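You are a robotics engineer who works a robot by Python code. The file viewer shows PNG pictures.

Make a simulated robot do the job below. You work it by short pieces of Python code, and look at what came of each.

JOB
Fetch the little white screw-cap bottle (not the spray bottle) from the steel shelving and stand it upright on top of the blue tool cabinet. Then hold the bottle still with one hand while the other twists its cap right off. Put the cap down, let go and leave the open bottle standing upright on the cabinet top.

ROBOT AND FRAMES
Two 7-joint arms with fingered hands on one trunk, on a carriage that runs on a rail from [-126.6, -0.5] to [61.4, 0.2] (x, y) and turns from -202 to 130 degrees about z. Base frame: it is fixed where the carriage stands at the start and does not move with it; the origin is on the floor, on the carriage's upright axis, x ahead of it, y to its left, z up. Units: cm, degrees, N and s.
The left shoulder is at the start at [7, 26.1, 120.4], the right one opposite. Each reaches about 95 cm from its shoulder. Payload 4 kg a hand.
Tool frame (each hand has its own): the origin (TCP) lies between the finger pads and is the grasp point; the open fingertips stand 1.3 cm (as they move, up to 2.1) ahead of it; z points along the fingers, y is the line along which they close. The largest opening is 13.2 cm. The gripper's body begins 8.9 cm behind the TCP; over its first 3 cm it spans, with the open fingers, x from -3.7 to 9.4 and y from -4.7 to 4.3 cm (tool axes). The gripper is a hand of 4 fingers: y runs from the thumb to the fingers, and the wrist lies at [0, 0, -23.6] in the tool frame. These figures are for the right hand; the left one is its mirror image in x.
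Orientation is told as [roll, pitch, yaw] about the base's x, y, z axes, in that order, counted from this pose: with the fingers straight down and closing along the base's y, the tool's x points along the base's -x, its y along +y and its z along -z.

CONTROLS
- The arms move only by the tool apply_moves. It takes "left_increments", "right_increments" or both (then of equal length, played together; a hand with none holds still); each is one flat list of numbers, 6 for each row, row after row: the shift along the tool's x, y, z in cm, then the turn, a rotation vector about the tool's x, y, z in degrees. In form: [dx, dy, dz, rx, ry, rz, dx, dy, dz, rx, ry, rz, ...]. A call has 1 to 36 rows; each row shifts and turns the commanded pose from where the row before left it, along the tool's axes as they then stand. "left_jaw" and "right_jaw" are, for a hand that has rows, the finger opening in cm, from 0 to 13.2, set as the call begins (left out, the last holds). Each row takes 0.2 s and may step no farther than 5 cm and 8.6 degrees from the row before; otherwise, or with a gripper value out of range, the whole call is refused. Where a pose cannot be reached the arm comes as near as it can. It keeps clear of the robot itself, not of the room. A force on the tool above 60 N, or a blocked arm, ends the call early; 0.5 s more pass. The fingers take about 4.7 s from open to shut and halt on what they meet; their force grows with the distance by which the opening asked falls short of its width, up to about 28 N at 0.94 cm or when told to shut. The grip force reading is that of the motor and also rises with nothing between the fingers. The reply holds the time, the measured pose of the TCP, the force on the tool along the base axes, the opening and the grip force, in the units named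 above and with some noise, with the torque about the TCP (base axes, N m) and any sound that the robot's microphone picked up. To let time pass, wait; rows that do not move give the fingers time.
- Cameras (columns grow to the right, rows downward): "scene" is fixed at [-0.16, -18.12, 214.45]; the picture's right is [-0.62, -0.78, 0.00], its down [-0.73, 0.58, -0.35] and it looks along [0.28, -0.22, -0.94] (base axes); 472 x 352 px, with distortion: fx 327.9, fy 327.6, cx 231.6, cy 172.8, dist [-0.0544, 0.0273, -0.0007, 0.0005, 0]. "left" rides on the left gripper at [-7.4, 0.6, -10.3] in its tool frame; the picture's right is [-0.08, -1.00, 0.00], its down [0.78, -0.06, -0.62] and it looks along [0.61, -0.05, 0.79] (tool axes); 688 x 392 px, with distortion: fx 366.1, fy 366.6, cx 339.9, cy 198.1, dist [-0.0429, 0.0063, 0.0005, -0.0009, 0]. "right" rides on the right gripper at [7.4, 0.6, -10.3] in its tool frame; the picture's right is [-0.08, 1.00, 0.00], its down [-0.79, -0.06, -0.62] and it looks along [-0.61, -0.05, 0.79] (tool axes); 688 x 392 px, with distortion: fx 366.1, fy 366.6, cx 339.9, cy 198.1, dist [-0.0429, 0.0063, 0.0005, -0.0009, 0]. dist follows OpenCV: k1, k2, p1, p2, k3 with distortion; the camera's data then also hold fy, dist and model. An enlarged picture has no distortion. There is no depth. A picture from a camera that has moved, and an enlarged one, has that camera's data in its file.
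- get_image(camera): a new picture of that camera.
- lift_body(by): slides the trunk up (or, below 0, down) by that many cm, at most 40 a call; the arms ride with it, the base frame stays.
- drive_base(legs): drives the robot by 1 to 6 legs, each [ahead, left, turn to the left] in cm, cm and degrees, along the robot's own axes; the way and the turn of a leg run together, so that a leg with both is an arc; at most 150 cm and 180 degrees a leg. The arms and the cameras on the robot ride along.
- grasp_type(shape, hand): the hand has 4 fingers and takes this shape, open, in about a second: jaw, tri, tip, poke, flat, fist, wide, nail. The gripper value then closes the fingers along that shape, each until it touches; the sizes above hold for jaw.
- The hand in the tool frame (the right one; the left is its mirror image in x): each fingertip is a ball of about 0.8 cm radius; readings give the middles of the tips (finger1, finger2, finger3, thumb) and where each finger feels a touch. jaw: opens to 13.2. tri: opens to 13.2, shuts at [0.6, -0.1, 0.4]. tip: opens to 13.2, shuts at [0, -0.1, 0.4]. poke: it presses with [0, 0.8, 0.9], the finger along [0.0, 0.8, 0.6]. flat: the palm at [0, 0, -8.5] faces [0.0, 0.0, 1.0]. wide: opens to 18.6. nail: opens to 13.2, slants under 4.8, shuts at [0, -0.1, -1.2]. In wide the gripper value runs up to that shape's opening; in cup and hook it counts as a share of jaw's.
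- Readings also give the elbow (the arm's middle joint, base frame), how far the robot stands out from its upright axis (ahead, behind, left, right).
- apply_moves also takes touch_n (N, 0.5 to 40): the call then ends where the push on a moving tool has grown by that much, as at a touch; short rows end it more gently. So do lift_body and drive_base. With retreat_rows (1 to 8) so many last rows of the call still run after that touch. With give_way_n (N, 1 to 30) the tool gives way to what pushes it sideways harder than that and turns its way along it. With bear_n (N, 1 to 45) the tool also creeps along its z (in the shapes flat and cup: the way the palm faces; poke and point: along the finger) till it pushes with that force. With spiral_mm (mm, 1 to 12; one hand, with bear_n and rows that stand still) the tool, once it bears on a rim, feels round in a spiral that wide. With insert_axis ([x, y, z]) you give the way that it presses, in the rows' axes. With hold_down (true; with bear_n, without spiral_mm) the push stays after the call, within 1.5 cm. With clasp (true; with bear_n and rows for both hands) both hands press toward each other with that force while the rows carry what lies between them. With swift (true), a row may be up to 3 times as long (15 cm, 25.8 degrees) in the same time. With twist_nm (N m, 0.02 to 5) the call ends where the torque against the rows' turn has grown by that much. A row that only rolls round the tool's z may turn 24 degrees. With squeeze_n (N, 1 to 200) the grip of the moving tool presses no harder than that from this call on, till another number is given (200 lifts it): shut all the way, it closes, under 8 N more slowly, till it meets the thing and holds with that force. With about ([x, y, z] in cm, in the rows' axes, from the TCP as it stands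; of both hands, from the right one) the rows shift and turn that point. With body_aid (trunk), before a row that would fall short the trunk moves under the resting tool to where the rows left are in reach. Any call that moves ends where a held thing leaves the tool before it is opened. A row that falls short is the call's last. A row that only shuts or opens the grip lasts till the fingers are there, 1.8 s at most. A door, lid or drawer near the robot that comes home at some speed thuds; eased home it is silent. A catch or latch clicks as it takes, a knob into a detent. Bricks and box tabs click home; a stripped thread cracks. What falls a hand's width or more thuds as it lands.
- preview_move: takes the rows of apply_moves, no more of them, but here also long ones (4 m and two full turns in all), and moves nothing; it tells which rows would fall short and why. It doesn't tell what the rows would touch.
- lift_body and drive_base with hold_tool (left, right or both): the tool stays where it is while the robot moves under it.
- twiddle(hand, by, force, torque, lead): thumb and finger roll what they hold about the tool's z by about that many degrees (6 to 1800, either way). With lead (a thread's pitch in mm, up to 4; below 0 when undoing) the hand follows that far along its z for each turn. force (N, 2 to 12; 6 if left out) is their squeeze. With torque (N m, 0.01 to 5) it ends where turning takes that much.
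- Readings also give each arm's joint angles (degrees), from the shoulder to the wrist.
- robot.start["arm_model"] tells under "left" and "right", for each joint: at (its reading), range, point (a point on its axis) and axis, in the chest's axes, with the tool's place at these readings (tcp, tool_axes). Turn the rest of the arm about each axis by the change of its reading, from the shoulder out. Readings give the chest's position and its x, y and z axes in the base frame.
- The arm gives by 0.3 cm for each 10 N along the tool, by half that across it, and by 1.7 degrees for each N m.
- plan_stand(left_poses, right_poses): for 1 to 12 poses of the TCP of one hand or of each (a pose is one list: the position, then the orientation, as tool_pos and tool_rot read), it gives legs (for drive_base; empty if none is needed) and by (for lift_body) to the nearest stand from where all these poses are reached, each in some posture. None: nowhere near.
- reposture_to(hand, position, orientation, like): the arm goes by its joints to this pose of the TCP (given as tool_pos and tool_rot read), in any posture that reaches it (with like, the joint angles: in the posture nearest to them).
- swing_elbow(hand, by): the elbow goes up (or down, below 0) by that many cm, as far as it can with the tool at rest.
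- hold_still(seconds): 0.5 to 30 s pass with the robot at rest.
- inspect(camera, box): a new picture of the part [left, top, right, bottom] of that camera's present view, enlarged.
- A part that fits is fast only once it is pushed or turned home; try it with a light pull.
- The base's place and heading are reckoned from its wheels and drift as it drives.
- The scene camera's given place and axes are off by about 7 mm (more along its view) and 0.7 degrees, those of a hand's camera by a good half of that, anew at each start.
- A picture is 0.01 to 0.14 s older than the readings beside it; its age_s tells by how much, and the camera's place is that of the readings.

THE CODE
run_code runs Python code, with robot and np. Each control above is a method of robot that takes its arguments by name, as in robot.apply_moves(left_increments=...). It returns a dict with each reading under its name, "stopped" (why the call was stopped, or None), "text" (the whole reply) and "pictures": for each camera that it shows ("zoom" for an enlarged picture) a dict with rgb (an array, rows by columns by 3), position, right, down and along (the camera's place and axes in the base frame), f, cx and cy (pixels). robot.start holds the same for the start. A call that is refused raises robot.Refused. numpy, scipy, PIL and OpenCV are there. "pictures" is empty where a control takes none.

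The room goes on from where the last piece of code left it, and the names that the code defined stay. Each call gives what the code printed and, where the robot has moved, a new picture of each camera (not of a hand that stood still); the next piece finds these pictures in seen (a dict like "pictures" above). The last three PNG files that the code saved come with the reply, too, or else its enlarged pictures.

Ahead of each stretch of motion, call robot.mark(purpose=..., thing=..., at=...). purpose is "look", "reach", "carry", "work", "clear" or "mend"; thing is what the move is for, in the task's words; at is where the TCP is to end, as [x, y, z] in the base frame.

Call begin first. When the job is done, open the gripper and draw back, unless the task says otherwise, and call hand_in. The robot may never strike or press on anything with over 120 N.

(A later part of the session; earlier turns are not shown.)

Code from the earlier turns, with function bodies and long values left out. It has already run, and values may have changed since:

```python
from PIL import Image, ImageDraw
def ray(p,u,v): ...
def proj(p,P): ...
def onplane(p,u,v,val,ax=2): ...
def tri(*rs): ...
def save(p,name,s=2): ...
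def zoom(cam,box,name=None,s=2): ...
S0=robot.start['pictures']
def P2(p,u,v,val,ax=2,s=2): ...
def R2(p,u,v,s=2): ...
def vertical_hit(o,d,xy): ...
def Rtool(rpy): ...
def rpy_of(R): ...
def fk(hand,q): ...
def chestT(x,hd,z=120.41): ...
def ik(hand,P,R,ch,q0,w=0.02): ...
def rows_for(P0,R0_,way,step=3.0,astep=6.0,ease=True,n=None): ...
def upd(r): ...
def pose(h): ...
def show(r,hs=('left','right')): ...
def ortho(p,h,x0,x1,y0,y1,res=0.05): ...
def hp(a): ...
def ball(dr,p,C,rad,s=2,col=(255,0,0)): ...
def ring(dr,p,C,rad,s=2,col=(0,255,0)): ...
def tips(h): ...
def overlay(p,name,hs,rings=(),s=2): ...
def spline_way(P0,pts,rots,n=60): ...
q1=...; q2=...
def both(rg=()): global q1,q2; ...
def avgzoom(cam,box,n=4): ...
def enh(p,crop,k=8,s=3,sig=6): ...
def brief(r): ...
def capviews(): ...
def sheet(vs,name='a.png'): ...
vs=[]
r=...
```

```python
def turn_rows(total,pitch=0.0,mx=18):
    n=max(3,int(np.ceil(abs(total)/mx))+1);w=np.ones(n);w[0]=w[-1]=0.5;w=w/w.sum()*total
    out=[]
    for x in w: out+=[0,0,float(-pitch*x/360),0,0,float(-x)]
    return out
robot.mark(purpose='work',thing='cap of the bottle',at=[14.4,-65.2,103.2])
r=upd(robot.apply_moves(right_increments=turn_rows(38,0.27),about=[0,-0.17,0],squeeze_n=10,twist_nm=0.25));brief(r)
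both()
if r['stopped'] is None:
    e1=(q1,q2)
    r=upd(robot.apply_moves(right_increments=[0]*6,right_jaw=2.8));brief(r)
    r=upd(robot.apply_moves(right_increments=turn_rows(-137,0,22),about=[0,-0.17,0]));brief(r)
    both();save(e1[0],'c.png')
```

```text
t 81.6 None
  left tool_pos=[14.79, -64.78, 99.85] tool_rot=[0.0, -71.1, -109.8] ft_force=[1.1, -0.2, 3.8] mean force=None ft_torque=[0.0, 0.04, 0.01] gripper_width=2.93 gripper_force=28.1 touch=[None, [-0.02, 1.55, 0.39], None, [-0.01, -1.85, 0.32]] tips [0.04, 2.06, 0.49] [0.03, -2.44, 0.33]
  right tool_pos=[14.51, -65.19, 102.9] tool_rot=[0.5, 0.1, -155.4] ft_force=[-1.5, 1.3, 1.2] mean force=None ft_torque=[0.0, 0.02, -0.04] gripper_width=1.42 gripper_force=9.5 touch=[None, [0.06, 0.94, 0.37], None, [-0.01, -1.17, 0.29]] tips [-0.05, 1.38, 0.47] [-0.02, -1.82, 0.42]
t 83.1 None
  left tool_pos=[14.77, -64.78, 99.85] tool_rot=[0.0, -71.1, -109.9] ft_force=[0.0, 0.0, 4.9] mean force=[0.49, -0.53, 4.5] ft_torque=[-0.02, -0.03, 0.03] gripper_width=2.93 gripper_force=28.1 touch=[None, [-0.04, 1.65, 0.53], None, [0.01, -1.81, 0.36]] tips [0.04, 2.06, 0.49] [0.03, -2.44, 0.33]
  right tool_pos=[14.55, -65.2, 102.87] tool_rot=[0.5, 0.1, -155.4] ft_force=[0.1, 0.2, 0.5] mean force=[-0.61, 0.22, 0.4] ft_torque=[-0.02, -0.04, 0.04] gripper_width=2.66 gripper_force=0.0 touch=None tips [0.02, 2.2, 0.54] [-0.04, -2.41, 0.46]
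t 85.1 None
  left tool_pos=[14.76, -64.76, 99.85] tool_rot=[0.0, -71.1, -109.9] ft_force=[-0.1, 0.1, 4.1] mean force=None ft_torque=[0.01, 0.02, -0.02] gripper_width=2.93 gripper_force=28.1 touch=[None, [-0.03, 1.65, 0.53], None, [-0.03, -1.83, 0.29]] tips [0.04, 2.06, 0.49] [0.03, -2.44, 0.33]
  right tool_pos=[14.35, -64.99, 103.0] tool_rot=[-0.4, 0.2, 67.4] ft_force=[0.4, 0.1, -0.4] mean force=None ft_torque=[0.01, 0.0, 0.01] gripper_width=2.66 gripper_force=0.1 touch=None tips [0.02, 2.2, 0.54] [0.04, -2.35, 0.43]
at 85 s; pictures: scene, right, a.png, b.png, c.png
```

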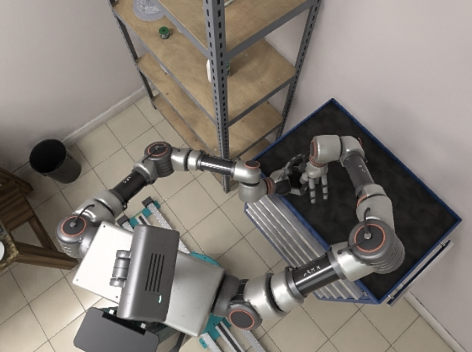

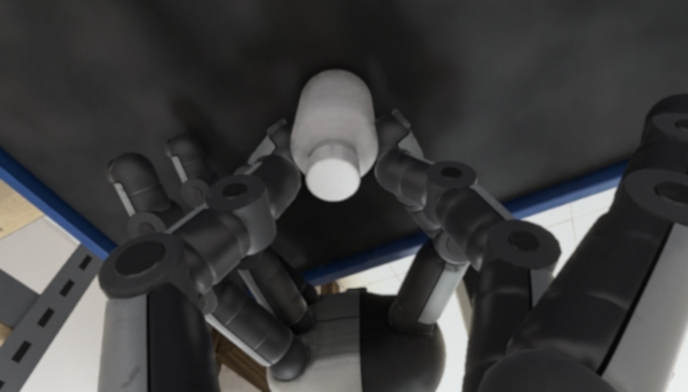

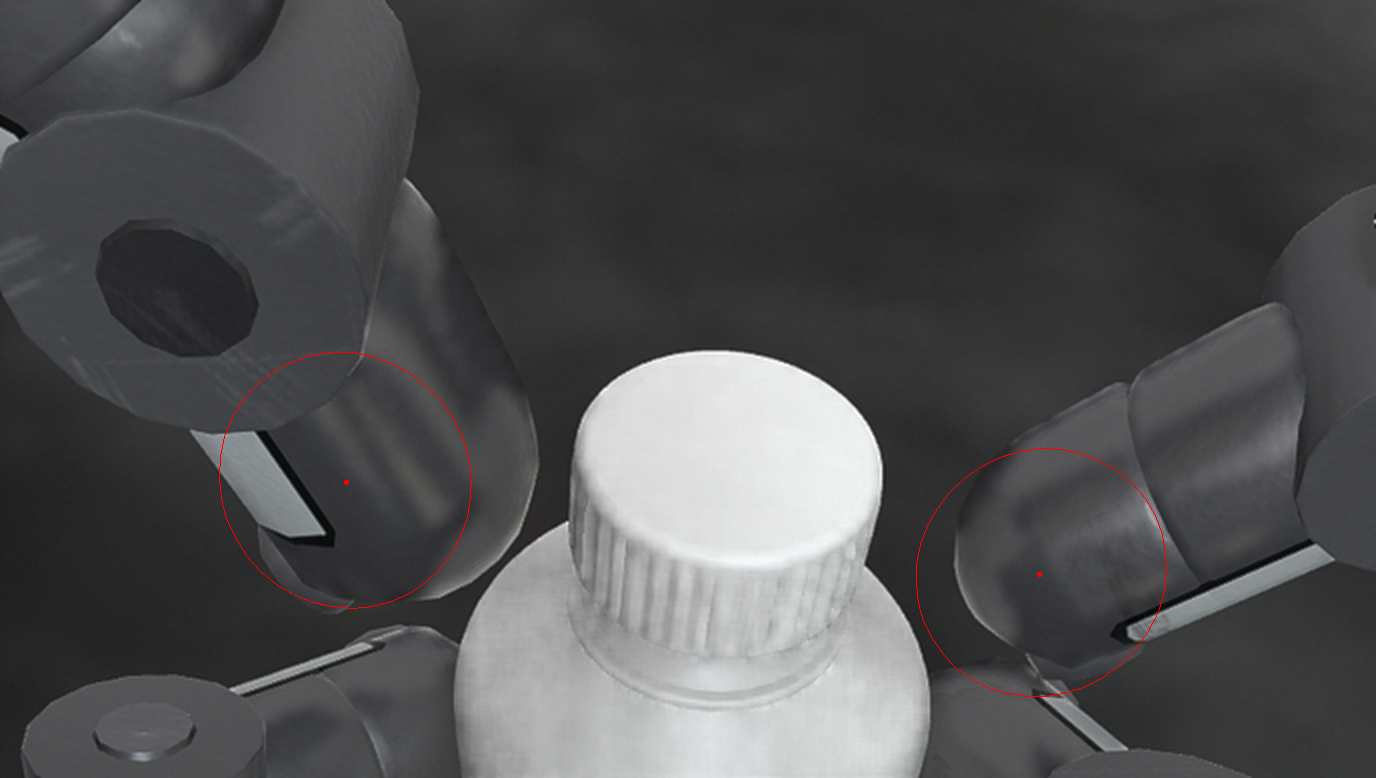

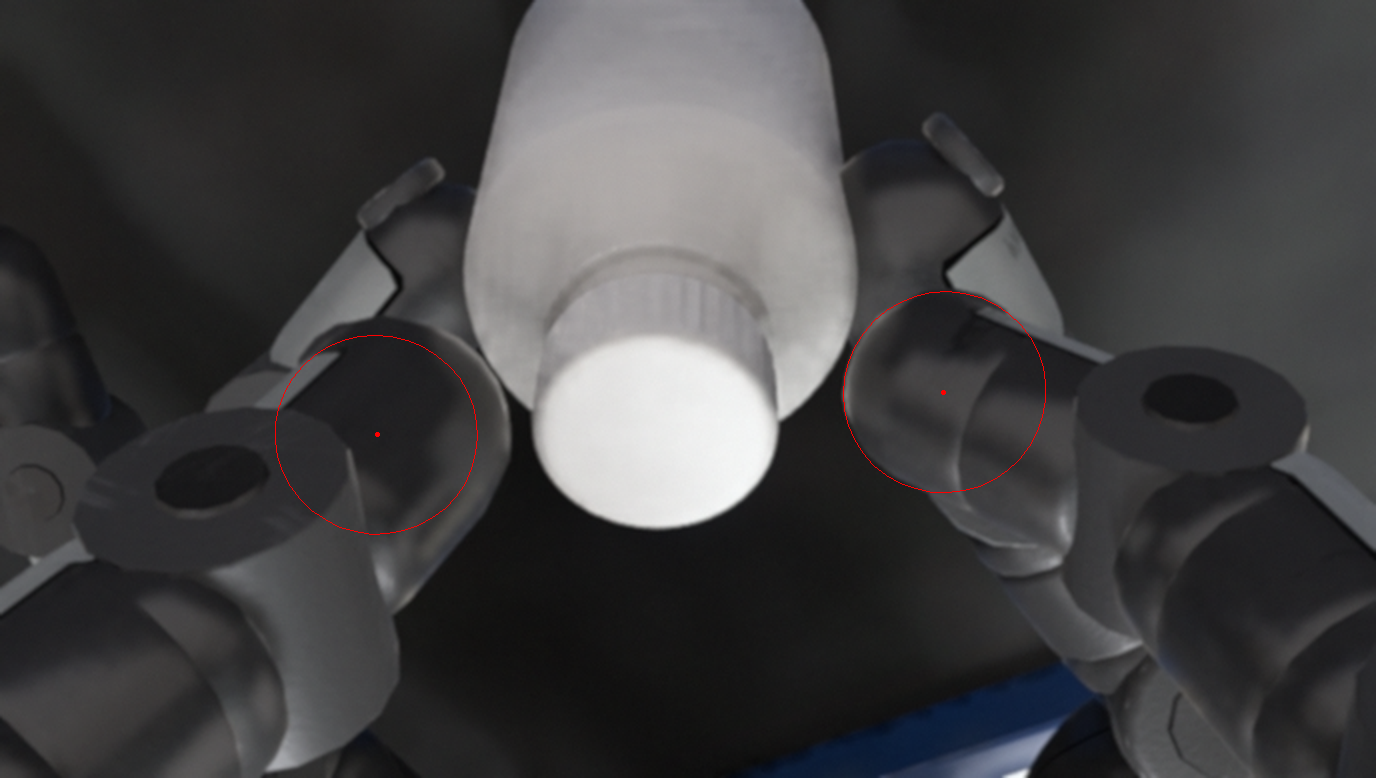

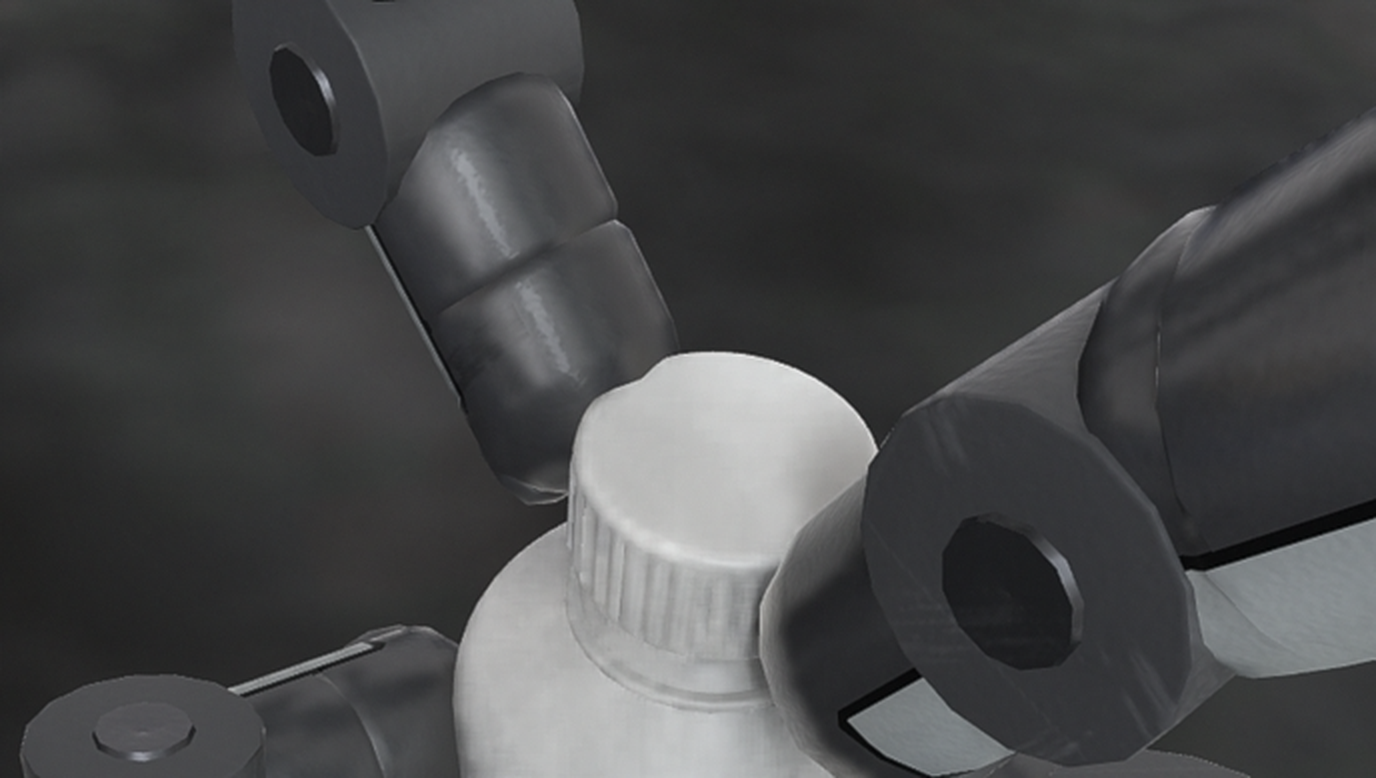

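```python
def stroke(pitch=0.32):
    r=upd(robot.apply_moves(right_increments=[0]*6,right_jaw=0,squeeze_n=10));brief(r)
    r=upd(robot.apply_moves(right_increments=turn_rows(137,pitch),about=[0,-0.17,0],twist_nm=0.25));brief(r)
    return r
def rewind():
    r=upd(robot.apply_moves(right_increments=[0]*6,right_jaw=2.8))
    r=upd(robot.apply_moves(right_increments=turn_rows(-137,0,22),about=[0,-0.17,0]));brief(r)
    return r
r=stroke();both()
if r['stopped'] is None and np.linalg.norm(r['right_ft_force'])<6:
    e1=(q1,q2);rewind();both();save(e1[0],'c.png')
```

```text
t 86.6 None
  left tool_pos=[14.74, -64.75, 99.85] tool_rot=[0.0, -71.1, -110.0] ft_force=[-1.0, 1.1, 4.3] mean force=[-0.36, -0.15, 4.21] ft_torque=[-0.01, 0.01, -0.01] gripper_width=2.93 gripper_force=27.9 touch=[None, [-0.05, 1.56, 0.41], None, [-0.02, -1.82, 0.31]] tips [0.04, 2.06, 0.49] [0.03, -2.44, 0.33]
  right tool_pos=[14.34, -65.04, 103.02] tool_rot=[-0.4, 0.1, 67.8] ft_force=[0.4, -0.8, -0.4] mean force=[0.51, -0.26, 0.14] ft_torque=[-0.01, 0.01, 0.0] gripper_width=1.48 gripper_force=10.0 touch=[None, [-0.04, 0.83, 0.47], None, [-0.01, -1.06, 0.42]] tips [-0.03, 1.44, 0.51] [-0.04, -1.69, 0.36]
t 88.8 None
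  left tool_pos=[14.77, -64.72, 99.81] tool_rot=[-0.2, -71.1, -109.7] ft_force=[2.0, 0.7, 4.9] mean force=None ft_torque=[0.01, 0.02, 0.02] gripper_width=2.94 gripper_force=27.8 touch=[None, [0.03, 1.59, 0.46], None, [0.03, -1.79, 0.25]] tips [0.04, 2.06, 0.49] [0.03, -2.44, 0.33]
  right tool_pos=[14.43, -65.25, 103.1] tool_rot=[0.8, 0.0, -155.6] ft_force=[-1.5, -0.5, 0.3] mean force=None ft_torque=[0.0, 0.03, -0.01] gripper_width=1.43 gripper_force=9.9 touch=[None, [-0.01, 0.87, 0.49], None, [-0.01, -0.97, 0.46]] tips [-0.03, 1.44, 0.51] [-0.07, -1.65, 0.33]
t 92.5 None
  left tool_pos=[14.71, -64.6, 99.88] tool_rot=[0.0, -71.0, -109.9] ft_force=[-0.2, 0.1, 4.1] mean force=None ft_torque=[0.01, 0.0, -0.01] gripper_width=2.94 gripper_force=27.3 touch=[None, [-0.03, 1.64, 0.41], None, [-0.05, -1.81, 0.28]] tips [0.04, 2.06, 0.49] [0.03, -2.44, 0.33]
  right tool_pos=[14.33, -65.01, 103.1] tool_rot=[-0.3, 0.3, 67.4] ft_force=[-0.8, 0.0, -0.1] mean force=None ft_torque=[-0.02, 0.04, 0.0] gripper_width=2.5 gripper_force=0.0 touch=None tips [-0.01, 2.2, 0.54] [0.07, -2.3, 0.45]
at 92 s; pictures: scene, a.png, b.png, c.png
```

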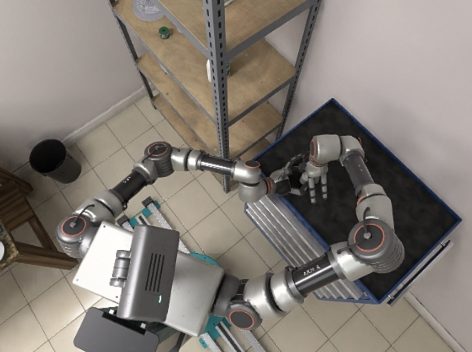

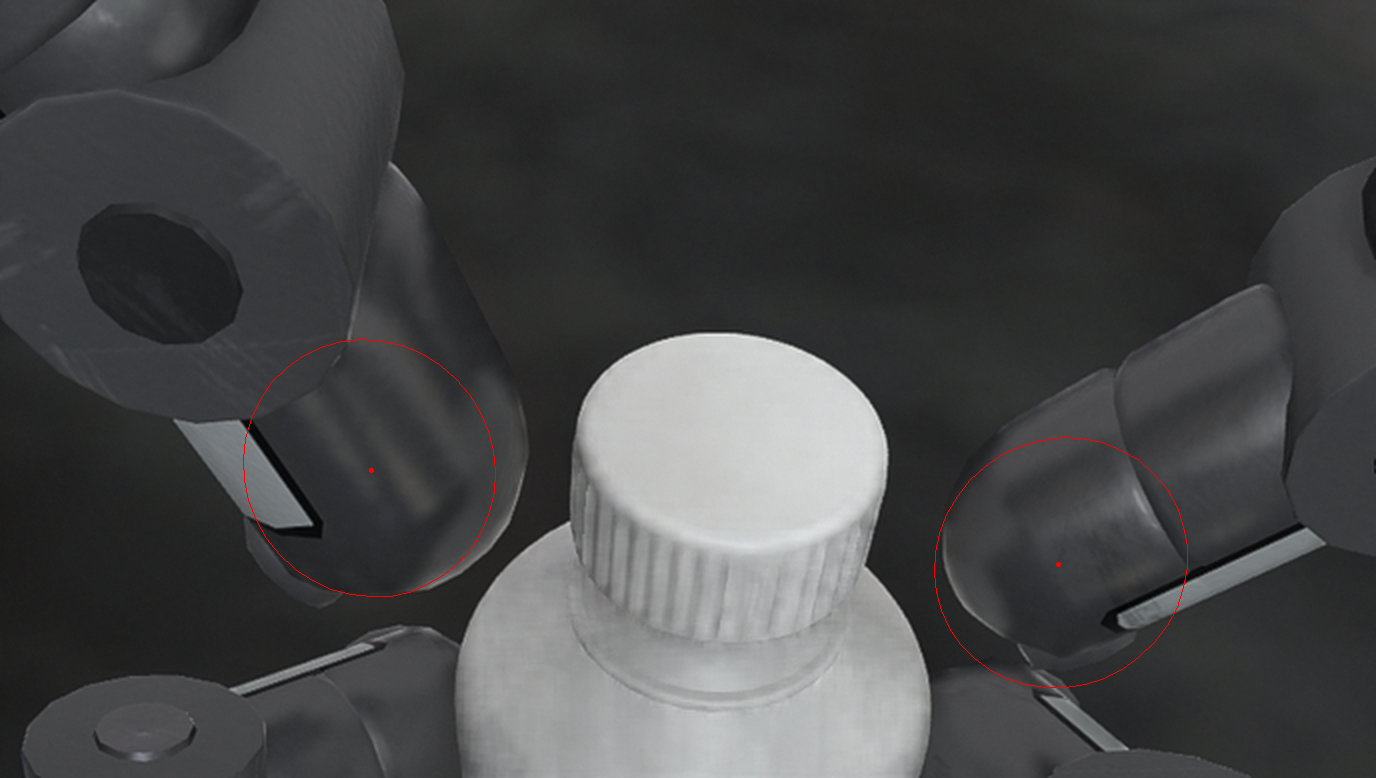

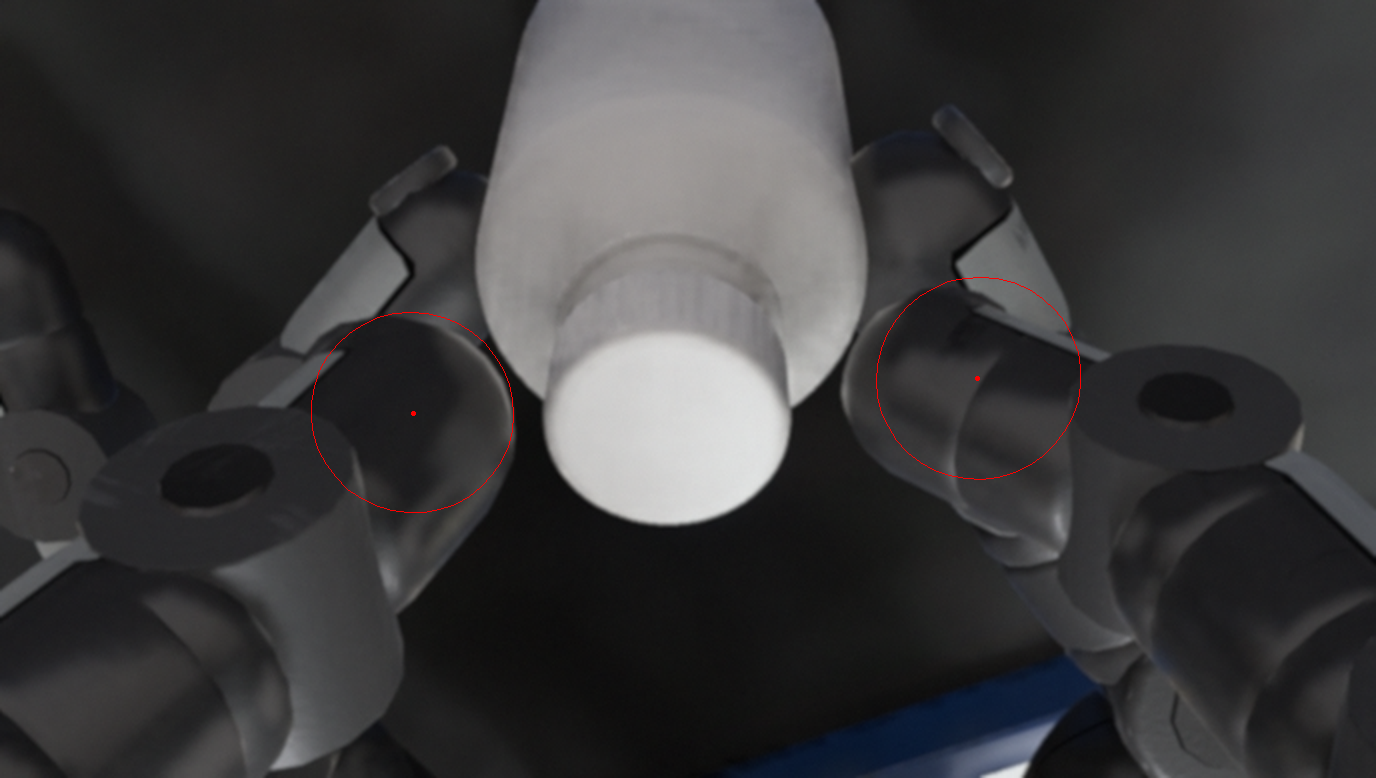

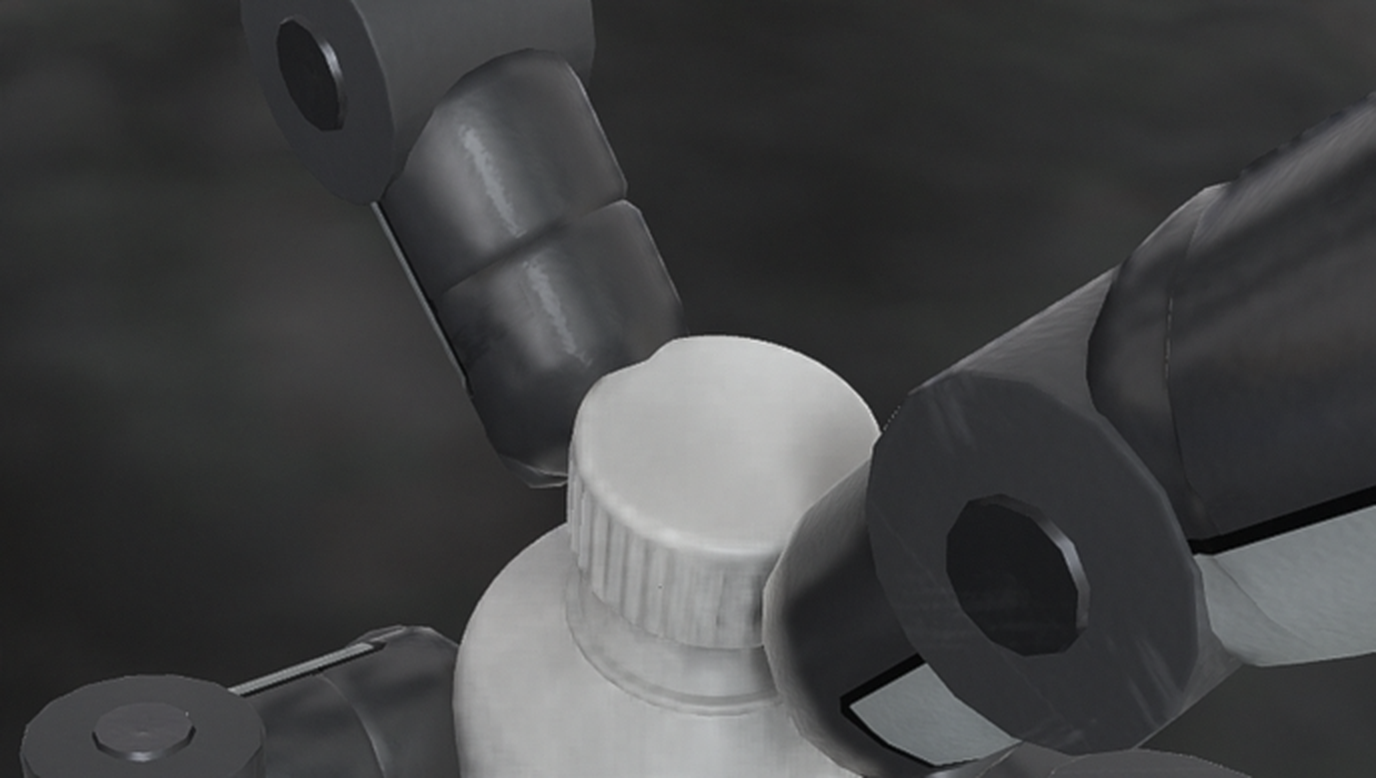

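```python
def pull():
    r=upd(robot.apply_moves(right_increments=[0,0,-0.1,0,0,0]*5,touch_n=2.5));brief(r);return r
r=stroke(0.37)
if r['stopped'] is None: r=pull()
both()
```

```text
t 93.8 None
  left tool_pos=[14.69, -64.6, 99.88] tool_rot=[0.0, -71.0, -110.0] ft_force=[-1.8, 0.1, 4.6] mean force=[-0.53, -0.09, 4.18] ft_torque=[-0.01, -0.03, 0.02] gripper_width=2.94 gripper_force=28.2 touch=[None, [-0.02, 1.6, 0.49], None, [0.02, -1.88, 0.33]] tips [0.04, 2.06, 0.49] [0.03, -2.44, 0.33]
  right tool_pos=[14.36, -64.99, 103.07] tool_rot=[-0.3, 0.2, 67.6] ft_force=[0.7, 0.2, 1.2] mean force=[0.71, 0.11, -0.05] ft_torque=[0.02, -0.02, 0.0] gripper_width=1.3 gripper_force=10.2 touch=[None, [0.11, 0.93, 0.52], None, [0.11, -1.04, 0.33]] tips [-0.02, 1.34, 0.47] [-0.02, -1.68, 0.42]
t 96.0 None
  left tool_pos=[14.79, -64.78, 99.79] tool_rot=[-0.3, -71.2, -109.7] ft_force=[2.3, -1.4, 4.7] mean force=None ft_torque=[0.05, 0.02, 0.02] gripper_width=2.95 gripper_force=28.2 touch=[None, [-0.01, 1.63, 0.49], None, [-0.03, -1.89, 0.31]] tips [-0.02, 1.96, 0.48] [0.03, -2.44, 0.33]
  right tool_pos=[14.47, -65.26, 103.2] tool_rot=[0.4, 0.0, -155.2] ft_force=[-3.2, 0.9, 0.1] mean force=None ft_torque=[0.0, 0.02, -0.02] gripper_width=1.28 gripper_force=10.2 touch=[None, [0.0, 0.91, 0.52], None, [-0.03, -1.0, 0.35]] tips [-0.01, 1.56, 0.56] [-0.02, -1.68, 0.42]
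t 97.3 None
  left tool_pos=[14.75, -64.73, 99.79] tool_rot=[-0.2, -71.2, -109.8] ft_force=[0.9, 0.6, 4.2] mean force=None ft_torque=[0.02, 0.05, 0.01] gripper_width=2.98 gripper_force=27.6 touch=[None, [-0.05, 1.56, 0.56], None, [-0.01, -1.99, 0.26]] tips [-0.02, 1.96, 0.48] [0.03, -2.44, 0.33]
  right tool_pos=[14.55, -65.1, 103.7] tool_rot=[0.4, 0.0, -155.5] ft_force=[0.4, -0.7, -0.1] mean force=None ft_torque=[-0.03, 0.02, -0.01] gripper_width=1.28 gripper_force=4.5 touch=[None, [-0.02, 0.96, 0.51], None, [0.08, -0.89, 0.43]] tips [0.04, 1.62, 0.66] [-0.02, -1.68, 0.42]
at 97 s; pictures: scene, right, a.png, b.png
```

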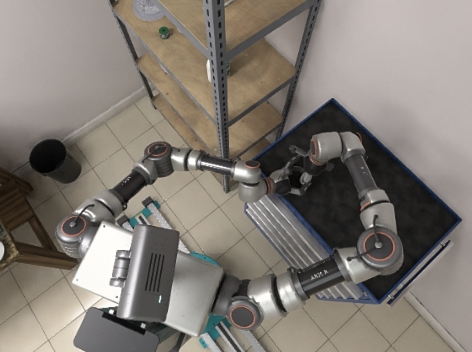

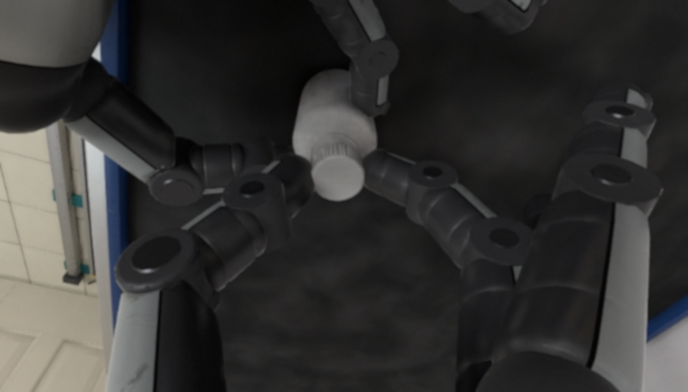

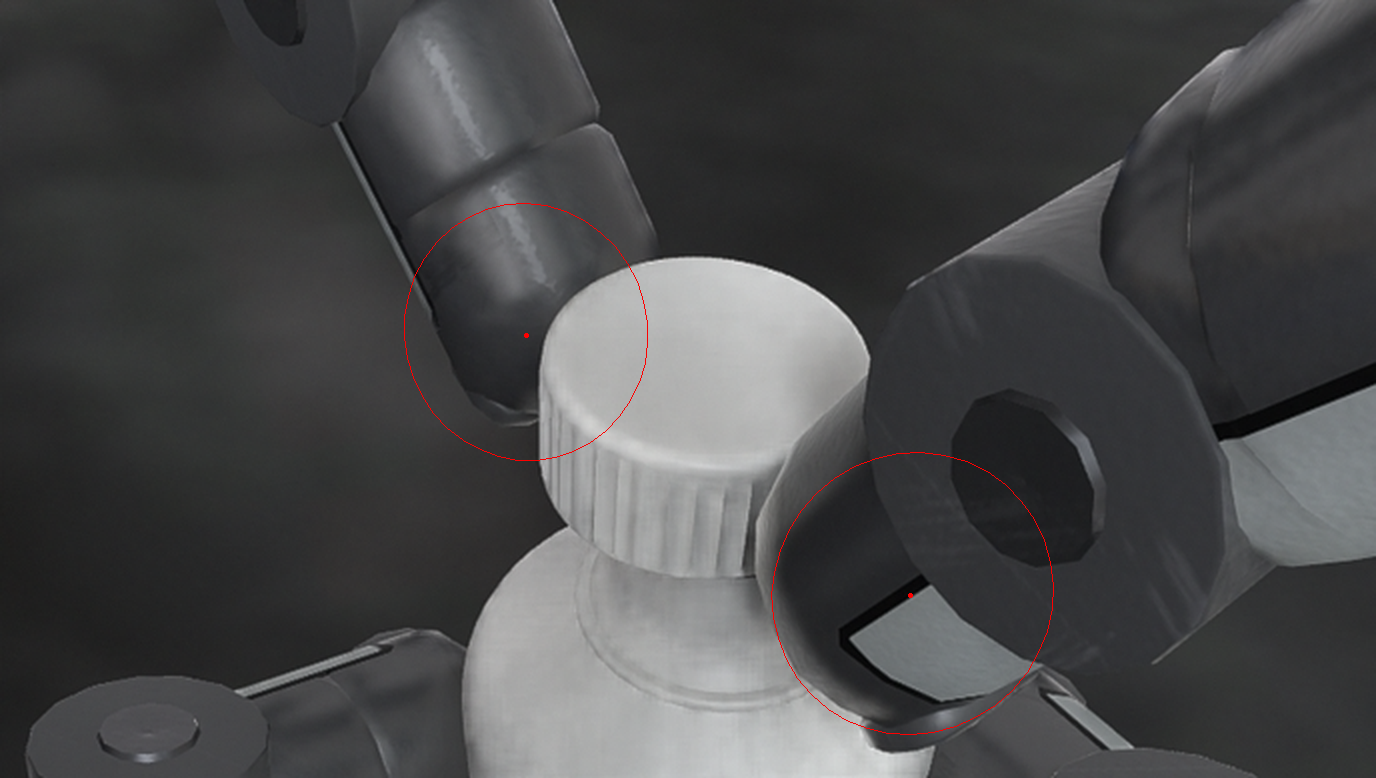

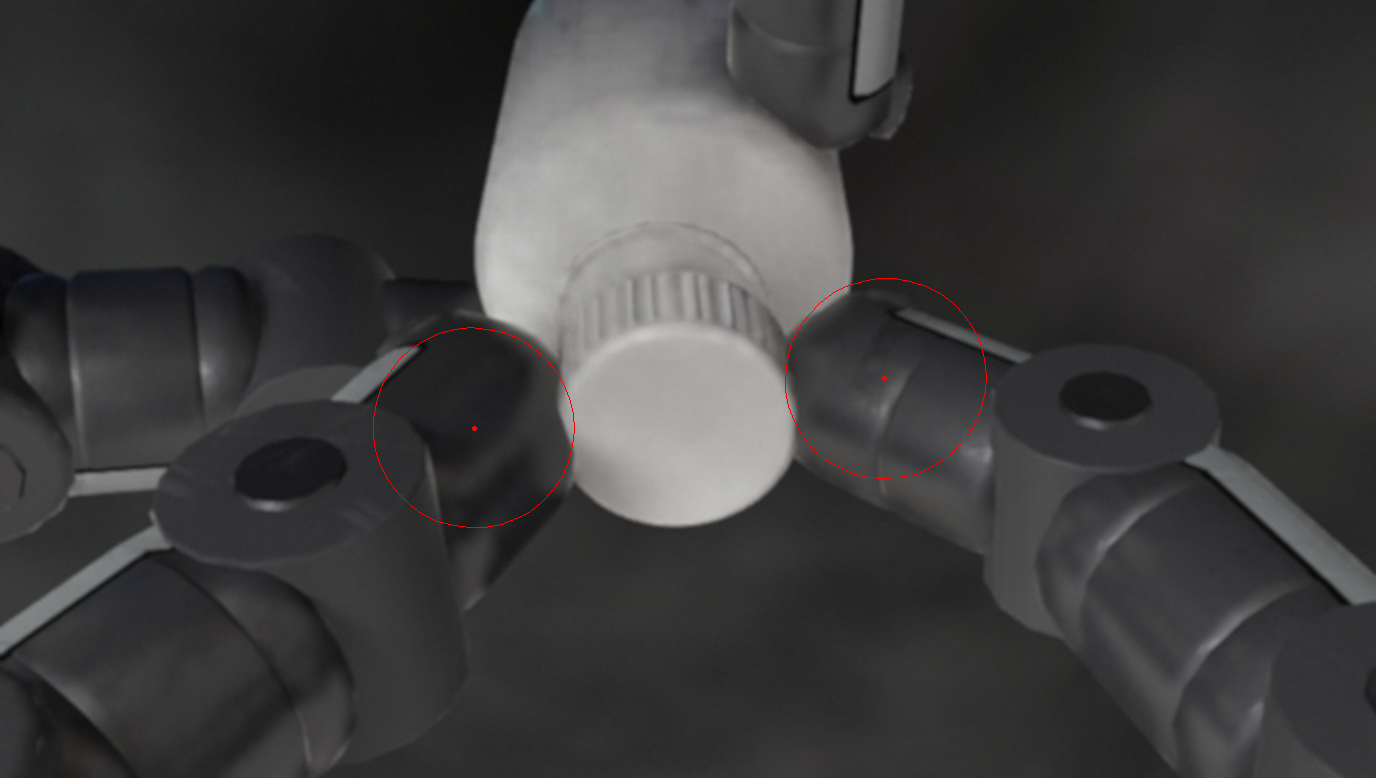

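```python
robot.mark(purpose='carry',thing='cap of the bottle',at=[2,-71,97.4])
P,R=pose('right')
way=spline_way(P,[P+[0,0,1.0],P+[-0.3,-0.15,2.2],[11,-66.9,106.7],[5,-69.8,104.5],[2.3,-70.9,100.8],[2,-71,98.6]],[[0,0,y] for y in (204.5,204.5,204,200,192,186,185)])
rows=rows_for(P,R,way,step=1.7)
pv=robot.preview_move(right_increments=rows)['text'];print(len(rows)//6,pv);print(np.array(rows).reshape(-1,6)[:4])
if pv.startswith('every'):
    r=upd(robot.apply_moves(right_increments=rows));brief(r)
    both()
```

```text
15 every row is in reach
right fingertips at the last pose, as now bent (base frame): [[5.1, -79.8, 98.8], [2.2, -72.7, 98.0], [0.5, -79.4, 98.4], [1.9, -69.4, 98.2]]
[[ 0.01  0.   -0.42  0.4  -0.    0.  ]
 [-0.04  0.   -0.84  0.    0.    0.1 ]
 [-0.48  0.02 -1.15  0.    0.    0.72]
 [-1.53  0.09 -0.63  0.    0.    1.86]]
t 100.5 None
  left tool_pos=[14.56, -64.84, 99.83] tool_rot=[-0.3, -71.2, -109.8] ft_force=[-0.1, 0.3, 3.8] mean force=None ft_torque=[0.01, 0.05, 0.0] gripper_width=2.99 gripper_force=28.0 touch=[None, [-0.06, 1.58, 0.38], None, [0.05, -1.93, 0.27]] tips [-0.02, 1.96, 0.48] [0.03, -2.44, 0.33]
  right tool_pos=[2.21, -70.94, 98.55] tool_rot=[0.0, 0.0, -175.2] ft_force=[0.5, -0.6, 0.2] mean force=None ft_torque=[0.01, -0.02, 0.03] gripper_width=1.51 gripper_force=4.4 touch=[None, [-0.03, 0.93, 0.5], None, [0.08, -1.03, 0.32]] tips [-0.01, 1.59, 0.54] [-0.02, -1.8, 0.4]
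at 101 s; pictures: scene, right, a.png, b.png
```

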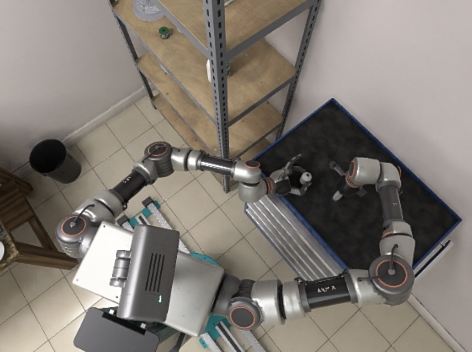

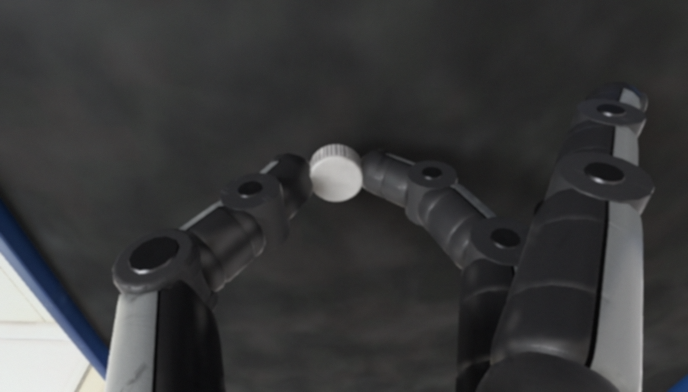

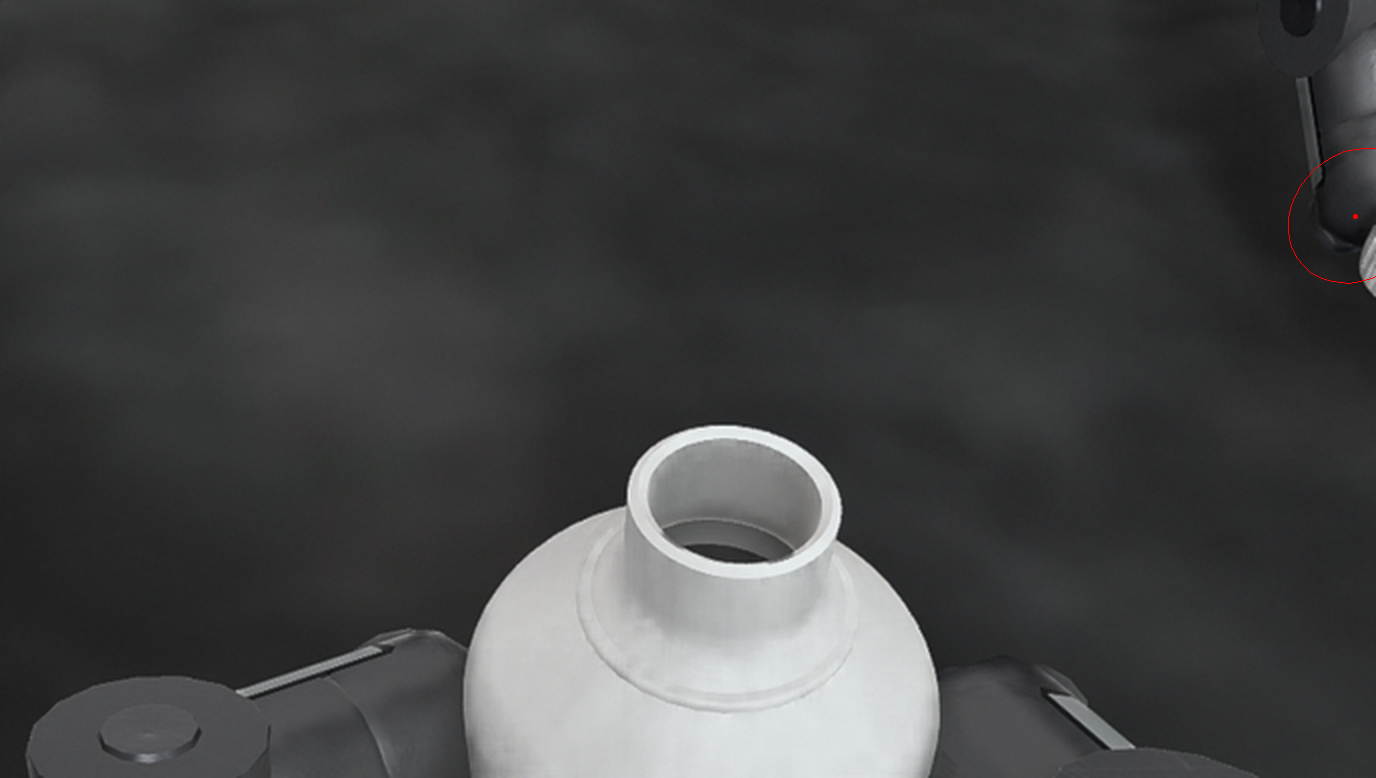

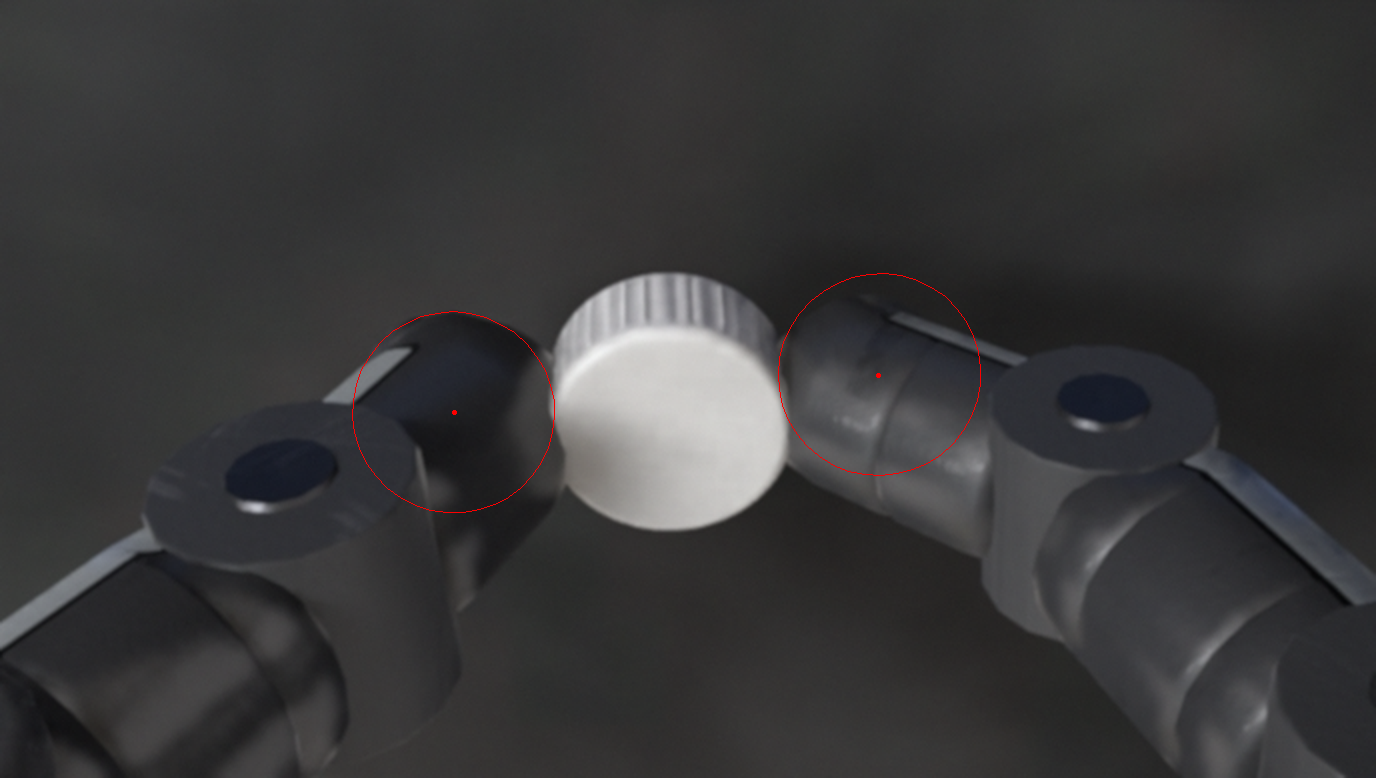

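```python
r=upd(robot.apply_moves(right_increments=[0,0,0.17,0,0,0]*11,touch_n=2.0));brief(r)
if r['stopped'] is not None and r['right_tool_pos'][2]<98.0:
    robot.mark(purpose='clear',thing='cap of the bottle',at=[-2,-68,115])
    r=upd(robot.apply_moves(right_increments=[0,0,-0.05,0,0,0]+[0]*18,right_jaw=3.6));brief(r)
both()
```

```text
t 102.8 stopped in row 9 (right hand): the force on the tool changed by as much as was asked; the commanded pose now lies on the row's line, as far along as the tool got
  left tool_pos=[14.56, -64.81, 99.87] tool_rot=[0.0, -71.0, -109.8] ft_force=[0.5, -1.1, 1.2] mean force=None ft_torque=[0.0, -0.01, 0.02] gripper_width=2.99 gripper_force=28.6 touch=[None, [-0.02, 1.64, 0.52], None, [0.06, -1.99, 0.31]] tips [-0.02, 1.96, 0.48] [0.03, -2.44, 0.33]
  right tool_pos=[2.01, -70.99, 97.46] tool_rot=[0.0, 0.0, -175.2] ft_force=[-0.7, 0.3, 1.1] mean force=None ft_torque=[0.02, -0.04, -0.03] gripper_width=1.29 gripper_force=4.5 touch=[None, [-0.02, 0.9, 0.51], None, [-0.02, -1.2, 0.56]] tips [-0.04, 1.38, 0.54] [0.03, -1.73, 0.49]
t 105.0 None
  left tool_pos=[14.55, -64.83, 99.86] tool_rot=[0.0, -71.0, -109.8] ft_force=[0.4, -0.2, 1.5] mean force=[-0.02, 0.28, 1.07] ft_torque=[0.01, 0.0, -0.01] gripper_width=2.99 gripper_force=28.2 touch=[None, [0.06, 1.57, 0.49], None, [0.04, -1.97, 0.35]] tips [-0.02, 1.96, 0.48] [0.03, -2.44, 0.33]
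  right tool_pos=[2.0, -71.02, 97.42] tool_rot=[0.0, 0.0, -175.2] ft_force=[-1.0, 0.4, 0.4] mean force=[0.0, 0.17, 0.17] ft_torque=[-0.02, 0.0, 0.0] gripper_width=3.76 gripper_force=0.0 touch=None tips [0.08, 2.62, 0.53] [-0.01, -2.82, 0.36]
at 105 s; pictures: scene, right, a.png, b.png
```

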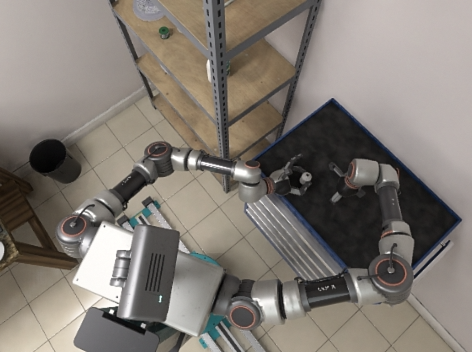

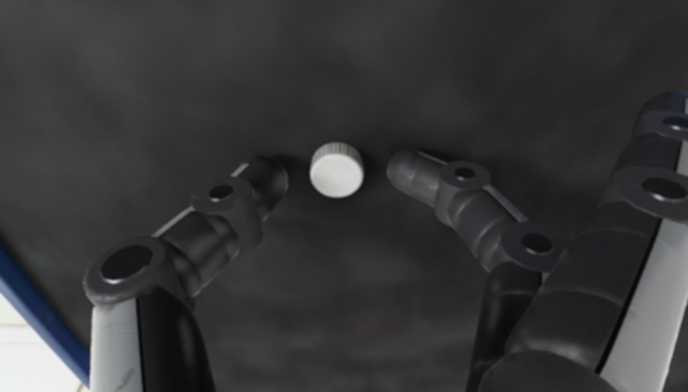

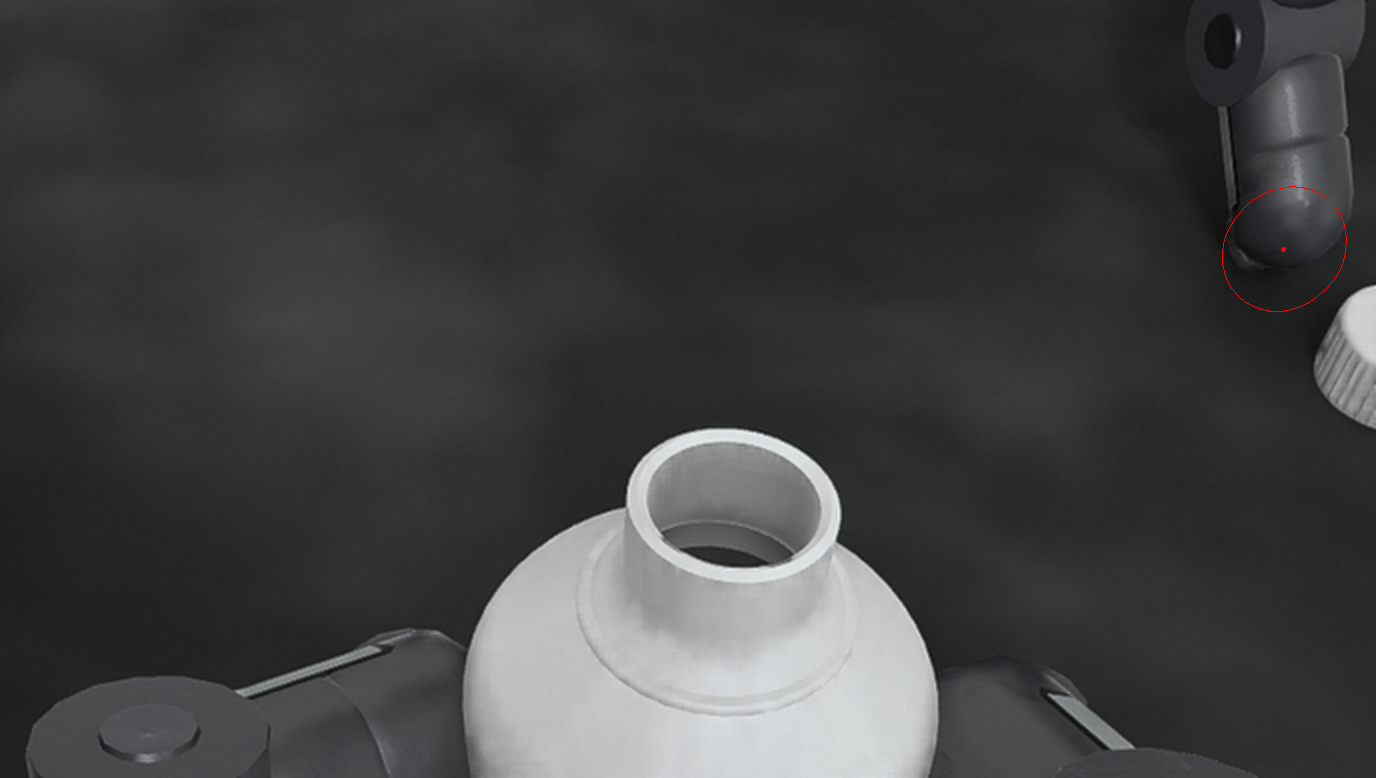

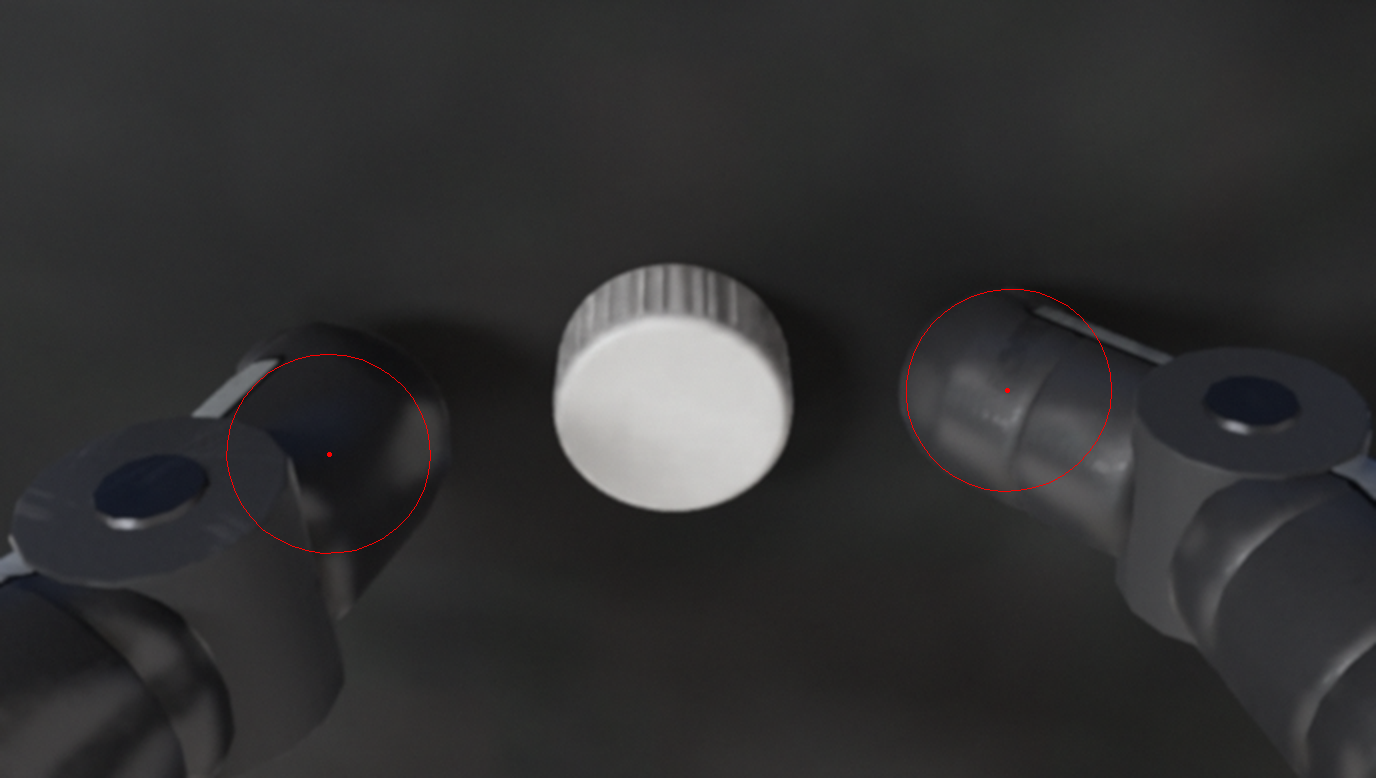

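```python
robot.mark(purpose='clear',thing='open bottle',at=[21.5,-47,108])
r=upd(robot.apply_moves(left_increments=[0]*6,left_jaw=6.0));brief(r)
n3=zoom('left',[130,30,580,286],'c.png')
if r['left_gripper_width']>5 and not r.get('left_touch'):
    PL,RL=pose('left');P,R=pose('right')
    rl=rows_for(PL,RL,[(PL-RL[:,2]*6+[0,0,0.5],RL),(PL-RL[:,2]*20+[0.5,0,2],RL)],n=12)
    rr=rows_for(P,R,[(P+[0,0,4],R),(P+[-6,3,20],Rtool([0,0,165]))],n=12)
    pv=robot.preview_move(left_increments=rl,right_increments=rr)['text'];print(pv)
    if pv.startswith('every'):
        r=upd(robot.apply_moves(left_increments=rl,right_increments=rr,left_jaw=11,right_jaw=9));brief(r)
        uv=proj(S0['scene'],[9,-67,98])[0]
        zoom('scene',[int(uv[0]-36),int(uv[1]-30),int(uv[0]+40),int(uv[1]+27)],'a.png')
        zoom('scene',[120,0,280,120],'b.png')
```

```text
t 106.5 None
  left tool_pos=[14.56, -64.85, 99.83] tool_rot=[0.0, -71.0, -109.9] ft_force=[0.6, 0.9, -0.7] mean force=[0.01, 0.01, 0.48] ft_torque=[0.0, -0.01, -0.02] gripper_width=5.94 gripper_force=0.0 touch=None tips [-0.01, 3.73, 0.53] [0.09, -3.98, 0.3]
  right tool_pos=[2.0, -71.03, 97.41] tool_rot=[0.0, 0.0, -175.2] ft_force=[0.1, -0.8, 0.3] mean force=[-0.05, 0.15, 0.08] ft_torque=[0.03, -0.02, -0.01] gripper_width=3.76 gripper_force=0.0 touch=None tips [0.08, 2.62, 0.53] [-0.01, -2.82, 0.36]
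every row is in reach
left fingertips at the last pose, as now bent (base frame): [[31.3, -50.2, 110.8], [25.0, -48.7, 108.1], [31.8, -48.7, 106.5], [17.8, -45.9, 108.2]]
right fingertips at the last pose, as now bent (base frame): [[-4.4, -78.5, 118.6], [-4.7, -70.6, 116.9], [-8.8, -77.2, 118.4], [-3.3, -65.4, 117.2]]
t 109.3 None
  left tool_pos=[21.79, -47.1, 108.33] tool_rot=[0.0, -71.0, -109.8] ft_force=[1.4, 1.0, 0.2] mean force=None ft_torque=[-0.02, -0.02, -0.01] gripper_width=10.95 gripper_force=0.0 touch=None tips [0.0, 6.29, 0.59] [0.0, -6.46, 0.48]
  right tool_pos=[-3.8, -68.01, 117.55] tool_rot=[-0.1, 0.1, 165.1] ft_force=[0.1, 0.3, -0.4] mean force=None ft_torque=[-0.03, -0.02, -0.02] gripper_width=8.68 gripper_force=0.0 touch=None tips [0.01, 5.31, 0.52] [-0.03, -5.53, 0.4]
at 109 s; pictures: scene, right, left, c.png, a.png, b.png
```

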